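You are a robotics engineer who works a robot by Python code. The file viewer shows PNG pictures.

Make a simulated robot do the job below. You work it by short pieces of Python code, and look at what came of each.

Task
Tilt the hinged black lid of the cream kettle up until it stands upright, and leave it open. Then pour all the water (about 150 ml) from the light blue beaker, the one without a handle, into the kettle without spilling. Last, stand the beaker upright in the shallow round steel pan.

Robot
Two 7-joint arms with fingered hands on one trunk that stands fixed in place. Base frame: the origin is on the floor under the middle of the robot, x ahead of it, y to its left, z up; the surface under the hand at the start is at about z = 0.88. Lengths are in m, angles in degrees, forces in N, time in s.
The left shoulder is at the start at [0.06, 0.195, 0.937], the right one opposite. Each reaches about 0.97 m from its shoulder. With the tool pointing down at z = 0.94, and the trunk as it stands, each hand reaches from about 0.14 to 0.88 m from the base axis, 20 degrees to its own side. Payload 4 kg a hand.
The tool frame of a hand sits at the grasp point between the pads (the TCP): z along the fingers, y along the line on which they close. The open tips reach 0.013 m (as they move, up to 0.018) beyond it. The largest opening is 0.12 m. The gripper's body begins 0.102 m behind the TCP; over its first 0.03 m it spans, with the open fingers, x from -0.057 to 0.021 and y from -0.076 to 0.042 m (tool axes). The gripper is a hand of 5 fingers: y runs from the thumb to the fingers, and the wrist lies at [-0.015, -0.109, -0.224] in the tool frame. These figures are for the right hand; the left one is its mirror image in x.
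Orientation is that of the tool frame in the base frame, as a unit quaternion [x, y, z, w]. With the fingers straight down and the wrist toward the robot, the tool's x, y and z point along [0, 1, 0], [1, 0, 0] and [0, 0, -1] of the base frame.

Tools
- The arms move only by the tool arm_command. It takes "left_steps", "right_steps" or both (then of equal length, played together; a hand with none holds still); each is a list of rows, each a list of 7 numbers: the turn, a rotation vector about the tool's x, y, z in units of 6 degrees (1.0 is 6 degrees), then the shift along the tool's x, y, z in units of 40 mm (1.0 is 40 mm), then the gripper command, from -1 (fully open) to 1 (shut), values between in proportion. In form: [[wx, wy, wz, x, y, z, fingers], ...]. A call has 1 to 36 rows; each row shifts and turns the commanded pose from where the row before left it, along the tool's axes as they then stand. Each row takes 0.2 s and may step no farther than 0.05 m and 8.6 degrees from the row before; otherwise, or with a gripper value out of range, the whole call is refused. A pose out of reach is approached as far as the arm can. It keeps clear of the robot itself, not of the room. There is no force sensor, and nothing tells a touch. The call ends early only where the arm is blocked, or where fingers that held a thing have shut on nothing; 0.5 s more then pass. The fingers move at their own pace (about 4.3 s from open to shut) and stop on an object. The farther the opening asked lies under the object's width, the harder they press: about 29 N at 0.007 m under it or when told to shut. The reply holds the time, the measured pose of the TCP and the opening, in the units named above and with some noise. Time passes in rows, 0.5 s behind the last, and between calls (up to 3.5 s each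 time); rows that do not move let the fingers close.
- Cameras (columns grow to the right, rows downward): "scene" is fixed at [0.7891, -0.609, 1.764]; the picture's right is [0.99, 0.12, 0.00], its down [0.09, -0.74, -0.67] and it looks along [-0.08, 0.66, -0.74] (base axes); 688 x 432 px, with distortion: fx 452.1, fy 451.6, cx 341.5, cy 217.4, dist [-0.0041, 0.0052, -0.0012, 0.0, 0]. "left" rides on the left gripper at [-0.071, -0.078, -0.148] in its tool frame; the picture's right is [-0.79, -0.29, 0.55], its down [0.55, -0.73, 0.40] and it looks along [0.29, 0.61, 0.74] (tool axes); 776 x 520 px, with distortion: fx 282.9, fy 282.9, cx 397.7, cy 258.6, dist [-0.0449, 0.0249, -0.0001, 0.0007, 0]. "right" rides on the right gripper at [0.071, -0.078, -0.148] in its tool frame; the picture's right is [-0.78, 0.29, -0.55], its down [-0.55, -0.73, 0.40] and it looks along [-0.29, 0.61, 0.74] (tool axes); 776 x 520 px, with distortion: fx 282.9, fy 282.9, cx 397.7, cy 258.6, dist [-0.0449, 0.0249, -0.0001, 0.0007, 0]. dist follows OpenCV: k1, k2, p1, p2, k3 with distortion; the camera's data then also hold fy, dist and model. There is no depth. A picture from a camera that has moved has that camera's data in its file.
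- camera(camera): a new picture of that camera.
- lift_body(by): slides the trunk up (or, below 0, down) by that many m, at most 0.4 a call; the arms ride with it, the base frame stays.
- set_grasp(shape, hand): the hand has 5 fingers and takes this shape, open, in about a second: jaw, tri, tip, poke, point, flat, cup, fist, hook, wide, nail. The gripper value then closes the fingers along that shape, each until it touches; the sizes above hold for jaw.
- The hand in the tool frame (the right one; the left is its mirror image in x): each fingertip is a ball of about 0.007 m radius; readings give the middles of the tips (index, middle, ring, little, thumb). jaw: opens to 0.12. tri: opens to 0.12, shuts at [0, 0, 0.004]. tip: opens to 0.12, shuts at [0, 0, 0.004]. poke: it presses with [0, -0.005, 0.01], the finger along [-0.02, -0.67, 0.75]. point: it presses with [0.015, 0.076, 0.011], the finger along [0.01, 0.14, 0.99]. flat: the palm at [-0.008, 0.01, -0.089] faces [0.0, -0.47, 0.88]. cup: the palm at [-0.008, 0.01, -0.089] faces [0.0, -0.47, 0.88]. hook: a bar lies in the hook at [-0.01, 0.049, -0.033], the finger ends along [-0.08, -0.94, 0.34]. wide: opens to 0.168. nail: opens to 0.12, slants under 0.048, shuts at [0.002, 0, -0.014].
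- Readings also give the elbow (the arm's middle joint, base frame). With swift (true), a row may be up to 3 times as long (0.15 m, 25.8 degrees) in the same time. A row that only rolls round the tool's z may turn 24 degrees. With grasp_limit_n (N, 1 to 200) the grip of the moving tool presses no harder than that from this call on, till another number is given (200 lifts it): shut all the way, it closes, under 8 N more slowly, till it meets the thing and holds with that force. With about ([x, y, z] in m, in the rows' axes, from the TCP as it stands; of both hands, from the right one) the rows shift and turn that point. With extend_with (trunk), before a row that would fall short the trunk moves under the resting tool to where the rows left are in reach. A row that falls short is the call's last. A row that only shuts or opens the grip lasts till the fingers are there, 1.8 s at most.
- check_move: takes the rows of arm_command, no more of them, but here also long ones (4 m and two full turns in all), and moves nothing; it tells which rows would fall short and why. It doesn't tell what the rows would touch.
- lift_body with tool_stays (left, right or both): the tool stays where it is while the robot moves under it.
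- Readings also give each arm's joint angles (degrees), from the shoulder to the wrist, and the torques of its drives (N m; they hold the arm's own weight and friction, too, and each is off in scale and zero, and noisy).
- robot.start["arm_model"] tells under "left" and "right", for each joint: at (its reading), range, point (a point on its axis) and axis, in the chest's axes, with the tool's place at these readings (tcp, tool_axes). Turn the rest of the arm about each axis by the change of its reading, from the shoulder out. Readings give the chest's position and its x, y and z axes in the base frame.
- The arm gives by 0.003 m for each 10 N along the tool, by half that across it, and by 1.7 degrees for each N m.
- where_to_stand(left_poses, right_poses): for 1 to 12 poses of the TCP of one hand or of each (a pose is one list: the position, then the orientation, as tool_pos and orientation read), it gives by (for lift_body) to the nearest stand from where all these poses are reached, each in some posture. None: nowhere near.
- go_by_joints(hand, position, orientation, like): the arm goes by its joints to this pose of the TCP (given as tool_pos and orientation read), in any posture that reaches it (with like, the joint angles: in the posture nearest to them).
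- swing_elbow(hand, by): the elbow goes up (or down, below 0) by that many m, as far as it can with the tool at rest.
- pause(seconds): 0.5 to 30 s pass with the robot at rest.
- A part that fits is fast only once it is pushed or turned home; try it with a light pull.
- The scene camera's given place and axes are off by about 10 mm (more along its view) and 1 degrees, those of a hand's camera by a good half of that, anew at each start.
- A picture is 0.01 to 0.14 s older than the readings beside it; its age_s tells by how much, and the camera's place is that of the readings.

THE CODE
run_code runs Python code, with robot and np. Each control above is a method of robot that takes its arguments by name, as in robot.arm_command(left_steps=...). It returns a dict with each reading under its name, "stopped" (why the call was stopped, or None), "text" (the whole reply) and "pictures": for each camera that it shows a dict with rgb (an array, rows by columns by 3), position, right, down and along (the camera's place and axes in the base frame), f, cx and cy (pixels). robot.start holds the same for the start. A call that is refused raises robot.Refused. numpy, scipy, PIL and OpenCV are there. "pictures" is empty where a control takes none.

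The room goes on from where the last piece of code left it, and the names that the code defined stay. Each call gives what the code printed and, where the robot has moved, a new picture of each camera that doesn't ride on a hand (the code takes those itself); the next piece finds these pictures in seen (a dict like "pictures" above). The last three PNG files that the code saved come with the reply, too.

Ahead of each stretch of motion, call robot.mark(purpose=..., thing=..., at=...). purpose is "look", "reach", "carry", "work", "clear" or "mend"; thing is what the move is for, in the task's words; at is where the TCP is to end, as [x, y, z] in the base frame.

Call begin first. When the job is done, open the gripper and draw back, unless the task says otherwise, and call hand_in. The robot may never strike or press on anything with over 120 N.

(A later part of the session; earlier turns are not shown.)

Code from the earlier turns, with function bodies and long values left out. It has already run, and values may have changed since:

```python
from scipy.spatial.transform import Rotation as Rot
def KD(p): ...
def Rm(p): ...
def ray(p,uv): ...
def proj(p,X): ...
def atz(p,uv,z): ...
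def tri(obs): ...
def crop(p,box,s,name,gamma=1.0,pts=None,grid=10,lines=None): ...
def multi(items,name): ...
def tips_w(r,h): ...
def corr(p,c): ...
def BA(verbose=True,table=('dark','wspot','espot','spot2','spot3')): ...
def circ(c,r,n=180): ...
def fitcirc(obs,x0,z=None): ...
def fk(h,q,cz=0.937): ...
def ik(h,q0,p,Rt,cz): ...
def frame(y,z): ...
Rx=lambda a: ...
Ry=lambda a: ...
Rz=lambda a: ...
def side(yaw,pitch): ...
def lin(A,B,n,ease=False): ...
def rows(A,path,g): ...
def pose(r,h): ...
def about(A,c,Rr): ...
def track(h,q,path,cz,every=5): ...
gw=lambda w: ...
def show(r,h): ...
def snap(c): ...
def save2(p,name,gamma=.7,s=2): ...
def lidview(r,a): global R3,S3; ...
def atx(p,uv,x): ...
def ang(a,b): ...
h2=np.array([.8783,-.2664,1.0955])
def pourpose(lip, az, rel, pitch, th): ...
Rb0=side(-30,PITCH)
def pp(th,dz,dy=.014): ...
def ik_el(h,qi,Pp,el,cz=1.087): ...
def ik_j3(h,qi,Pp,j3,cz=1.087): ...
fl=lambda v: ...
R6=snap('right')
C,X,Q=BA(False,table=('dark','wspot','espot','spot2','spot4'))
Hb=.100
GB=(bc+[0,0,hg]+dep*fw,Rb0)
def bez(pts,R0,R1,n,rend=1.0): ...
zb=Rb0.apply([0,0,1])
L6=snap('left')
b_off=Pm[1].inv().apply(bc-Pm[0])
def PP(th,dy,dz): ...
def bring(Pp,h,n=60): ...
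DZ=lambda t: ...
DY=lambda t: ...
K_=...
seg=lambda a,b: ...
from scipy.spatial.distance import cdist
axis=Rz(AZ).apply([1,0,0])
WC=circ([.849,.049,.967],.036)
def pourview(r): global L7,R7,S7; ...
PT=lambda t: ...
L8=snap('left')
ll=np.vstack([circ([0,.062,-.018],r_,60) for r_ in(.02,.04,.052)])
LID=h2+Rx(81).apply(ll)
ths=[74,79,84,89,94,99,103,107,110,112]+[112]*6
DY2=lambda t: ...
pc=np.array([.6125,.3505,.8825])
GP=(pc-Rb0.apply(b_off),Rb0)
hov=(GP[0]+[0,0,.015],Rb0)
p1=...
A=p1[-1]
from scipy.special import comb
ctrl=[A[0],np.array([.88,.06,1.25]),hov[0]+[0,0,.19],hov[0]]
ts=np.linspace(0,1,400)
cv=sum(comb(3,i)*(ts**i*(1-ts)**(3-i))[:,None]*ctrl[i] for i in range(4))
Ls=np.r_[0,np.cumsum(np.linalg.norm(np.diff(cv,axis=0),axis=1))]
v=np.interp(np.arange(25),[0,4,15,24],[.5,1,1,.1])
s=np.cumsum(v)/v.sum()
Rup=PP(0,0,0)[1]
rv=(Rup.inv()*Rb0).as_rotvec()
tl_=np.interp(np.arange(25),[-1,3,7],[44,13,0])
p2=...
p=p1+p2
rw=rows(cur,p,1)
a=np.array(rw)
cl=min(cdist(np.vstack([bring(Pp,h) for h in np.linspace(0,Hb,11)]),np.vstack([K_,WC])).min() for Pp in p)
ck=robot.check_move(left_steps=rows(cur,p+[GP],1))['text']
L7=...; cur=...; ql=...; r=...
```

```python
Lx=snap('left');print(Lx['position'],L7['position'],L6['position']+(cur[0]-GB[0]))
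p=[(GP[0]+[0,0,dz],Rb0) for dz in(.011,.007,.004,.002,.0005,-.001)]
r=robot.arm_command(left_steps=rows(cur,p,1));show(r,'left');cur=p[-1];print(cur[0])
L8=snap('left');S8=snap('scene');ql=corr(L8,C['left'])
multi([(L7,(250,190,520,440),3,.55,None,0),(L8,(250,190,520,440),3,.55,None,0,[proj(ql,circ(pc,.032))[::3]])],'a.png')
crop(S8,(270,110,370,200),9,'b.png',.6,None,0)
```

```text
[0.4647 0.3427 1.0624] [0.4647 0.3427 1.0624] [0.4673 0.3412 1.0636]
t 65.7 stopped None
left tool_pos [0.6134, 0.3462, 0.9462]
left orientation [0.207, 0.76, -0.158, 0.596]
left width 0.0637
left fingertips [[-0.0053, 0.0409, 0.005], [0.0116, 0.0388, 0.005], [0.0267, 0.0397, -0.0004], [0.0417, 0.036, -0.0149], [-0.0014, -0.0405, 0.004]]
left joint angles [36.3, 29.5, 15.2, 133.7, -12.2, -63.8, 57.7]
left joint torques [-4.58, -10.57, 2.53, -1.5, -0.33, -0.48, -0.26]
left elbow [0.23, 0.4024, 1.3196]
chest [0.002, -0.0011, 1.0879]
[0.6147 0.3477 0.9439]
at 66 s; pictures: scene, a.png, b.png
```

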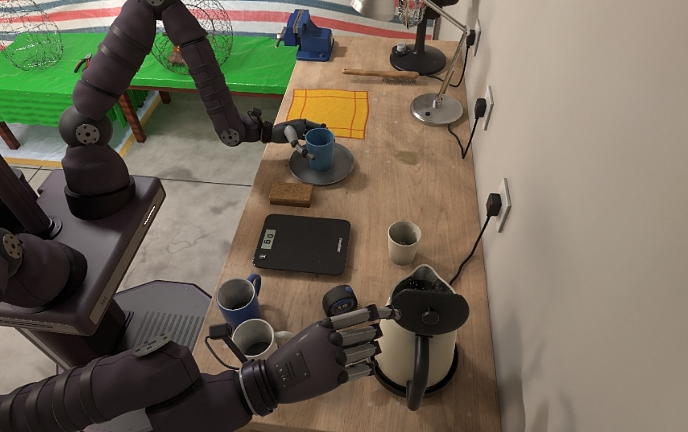

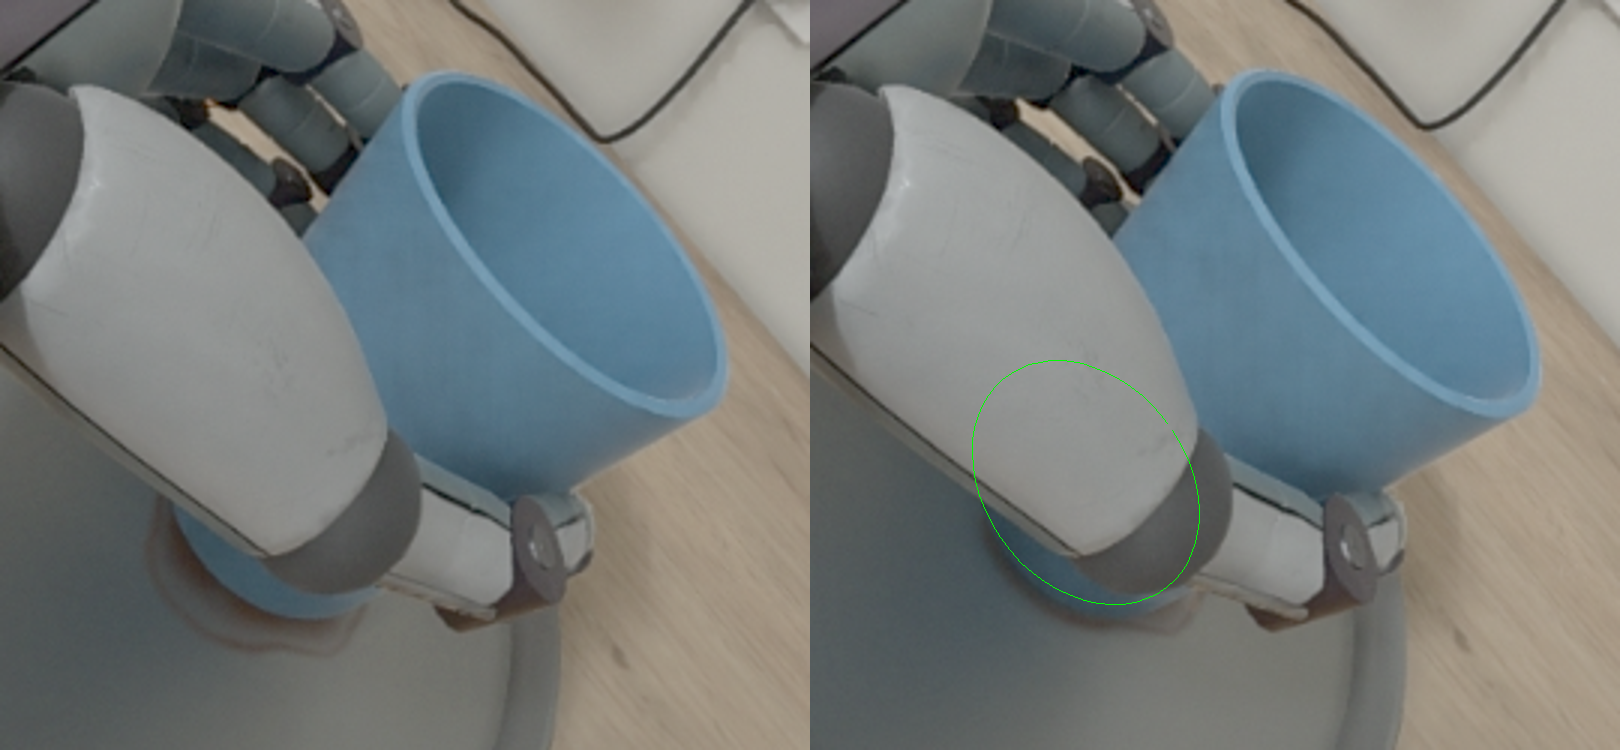

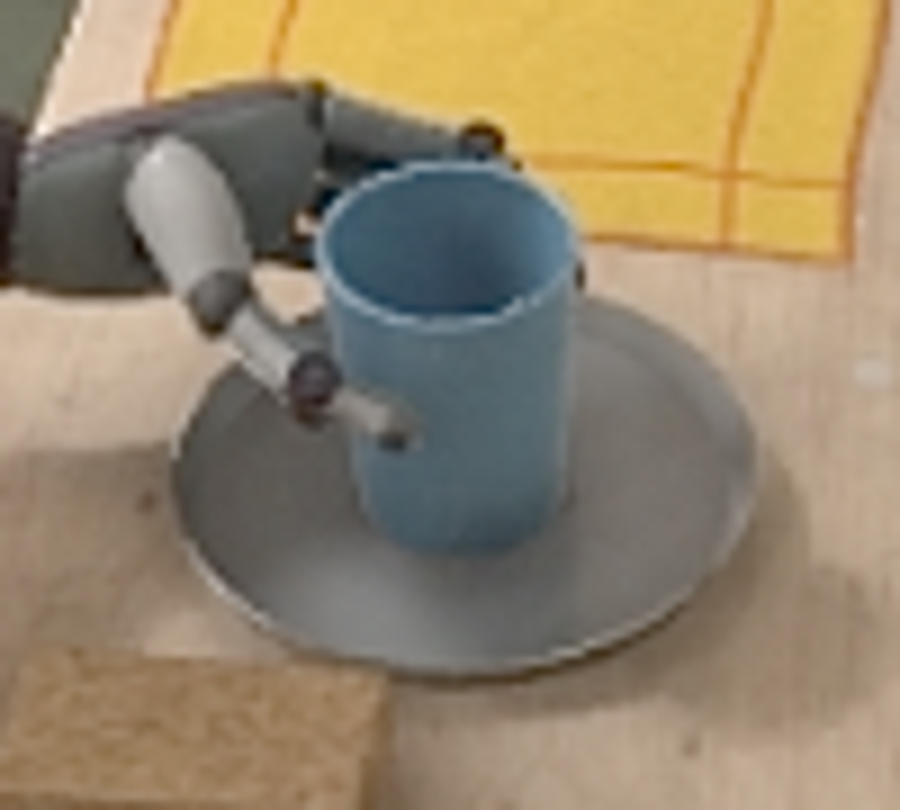

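```python
end=(cur[0]+np.array([-.045,.03,.19]),Rb0)
p=[cur]+bez([cur[0],cur[0]-.04*zb+[0,0,.025],end[0]-[0,0,.08],end[0]],Rb0,side(-30,22),11)
ck=robot.check_move(left_steps=rows(cur,p,-1))['text'];print(ck)
if ck.startswith('every'):
    robot.mark(purpose='clear',thing='light blue beaker',at=fl(end[0]))
    r=robot.arm_command(left_steps=rows(cur,p,-1));show(r,'left');cur=p[-1]
    L9=snap('left');S9=snap('scene');R9=snap('right')
    save2(S9,'a.png',.8);save2(L9,'b.png')
    multi([(R6,(40,270,400,520),2,.7,None,20),(R9,(40,270,400,520),2,.7,None,20)],'c.png')
```

```text
every row is in reach
left fingertips at the last pose, as now bent (base frame): [[0.595, 0.409, 1.137], [0.589, 0.411, 1.122], [0.58, 0.417, 1.109], [0.561, 0.423, 1.1], [0.552, 0.341, 1.133]]
t 70.4 stopped None
left tool_pos [0.5688, 0.3762, 1.1356]
left orientation [0.213, 0.801, -0.143, 0.542]
left width 0.1192
left fingertips [[-0.0052, 0.0668, 0.0043], [0.011, 0.0669, 0.0034], [0.027, 0.0671, -0.0001], [0.0428, 0.0696, -0.0177], [0.0003, -0.067, 0.0012]]
left joint angles [33.4, -8.2, 16.5, 135.5, -7.0, -25.0, 64.1]
left joint torques [-3.26, -7.48, 2.18, -5.53, -0.82, -1.61, -0.07]
left elbow [0.0563, 0.298, 1.4265]
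chest [0.0014, -0.0001, 1.0874]
at 70 s; pictures: scene, a.png, b.png, c.png
```

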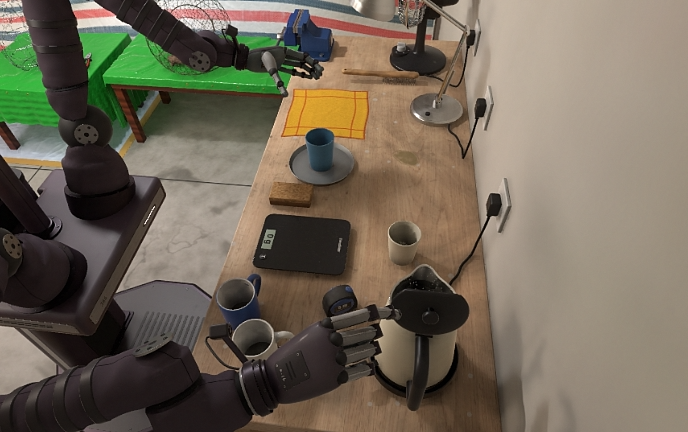

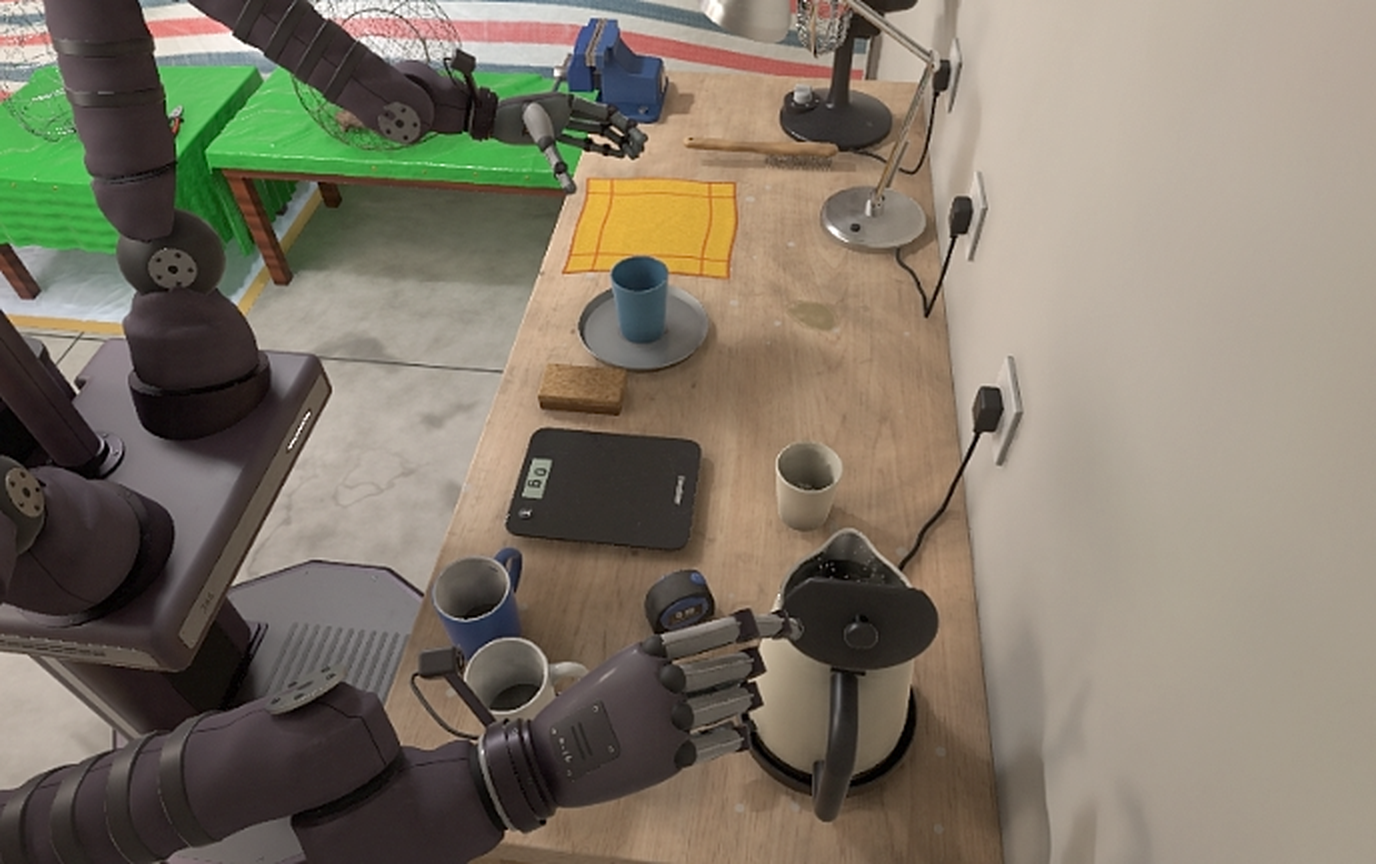

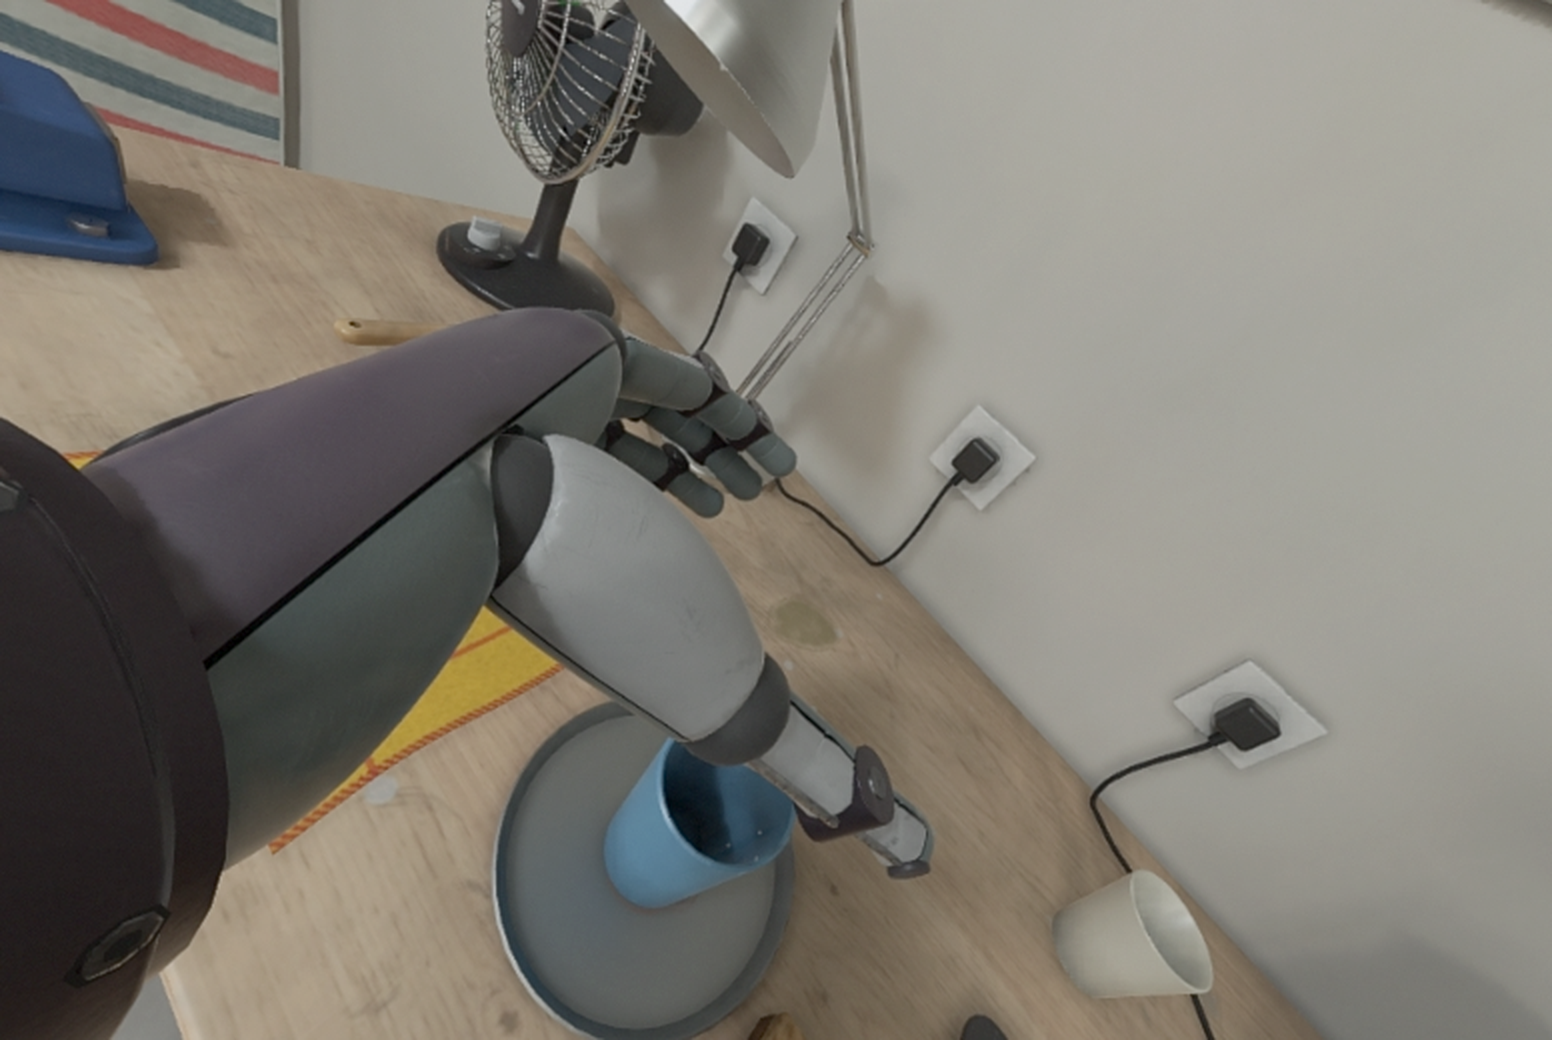

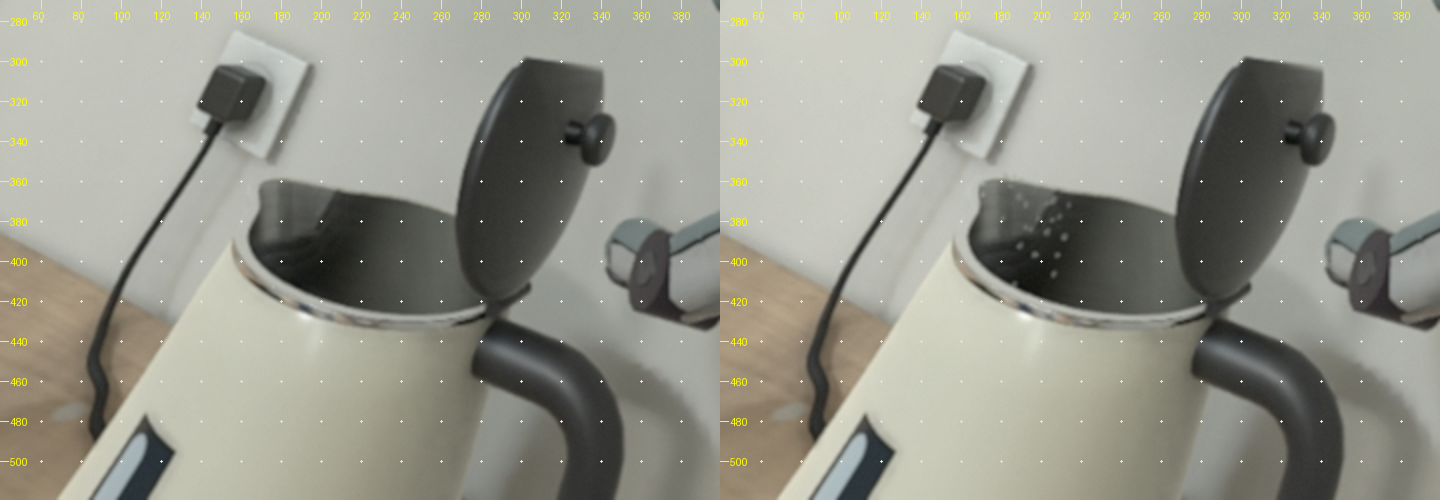

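Request:
hand_in()

```text
Handed in.
```

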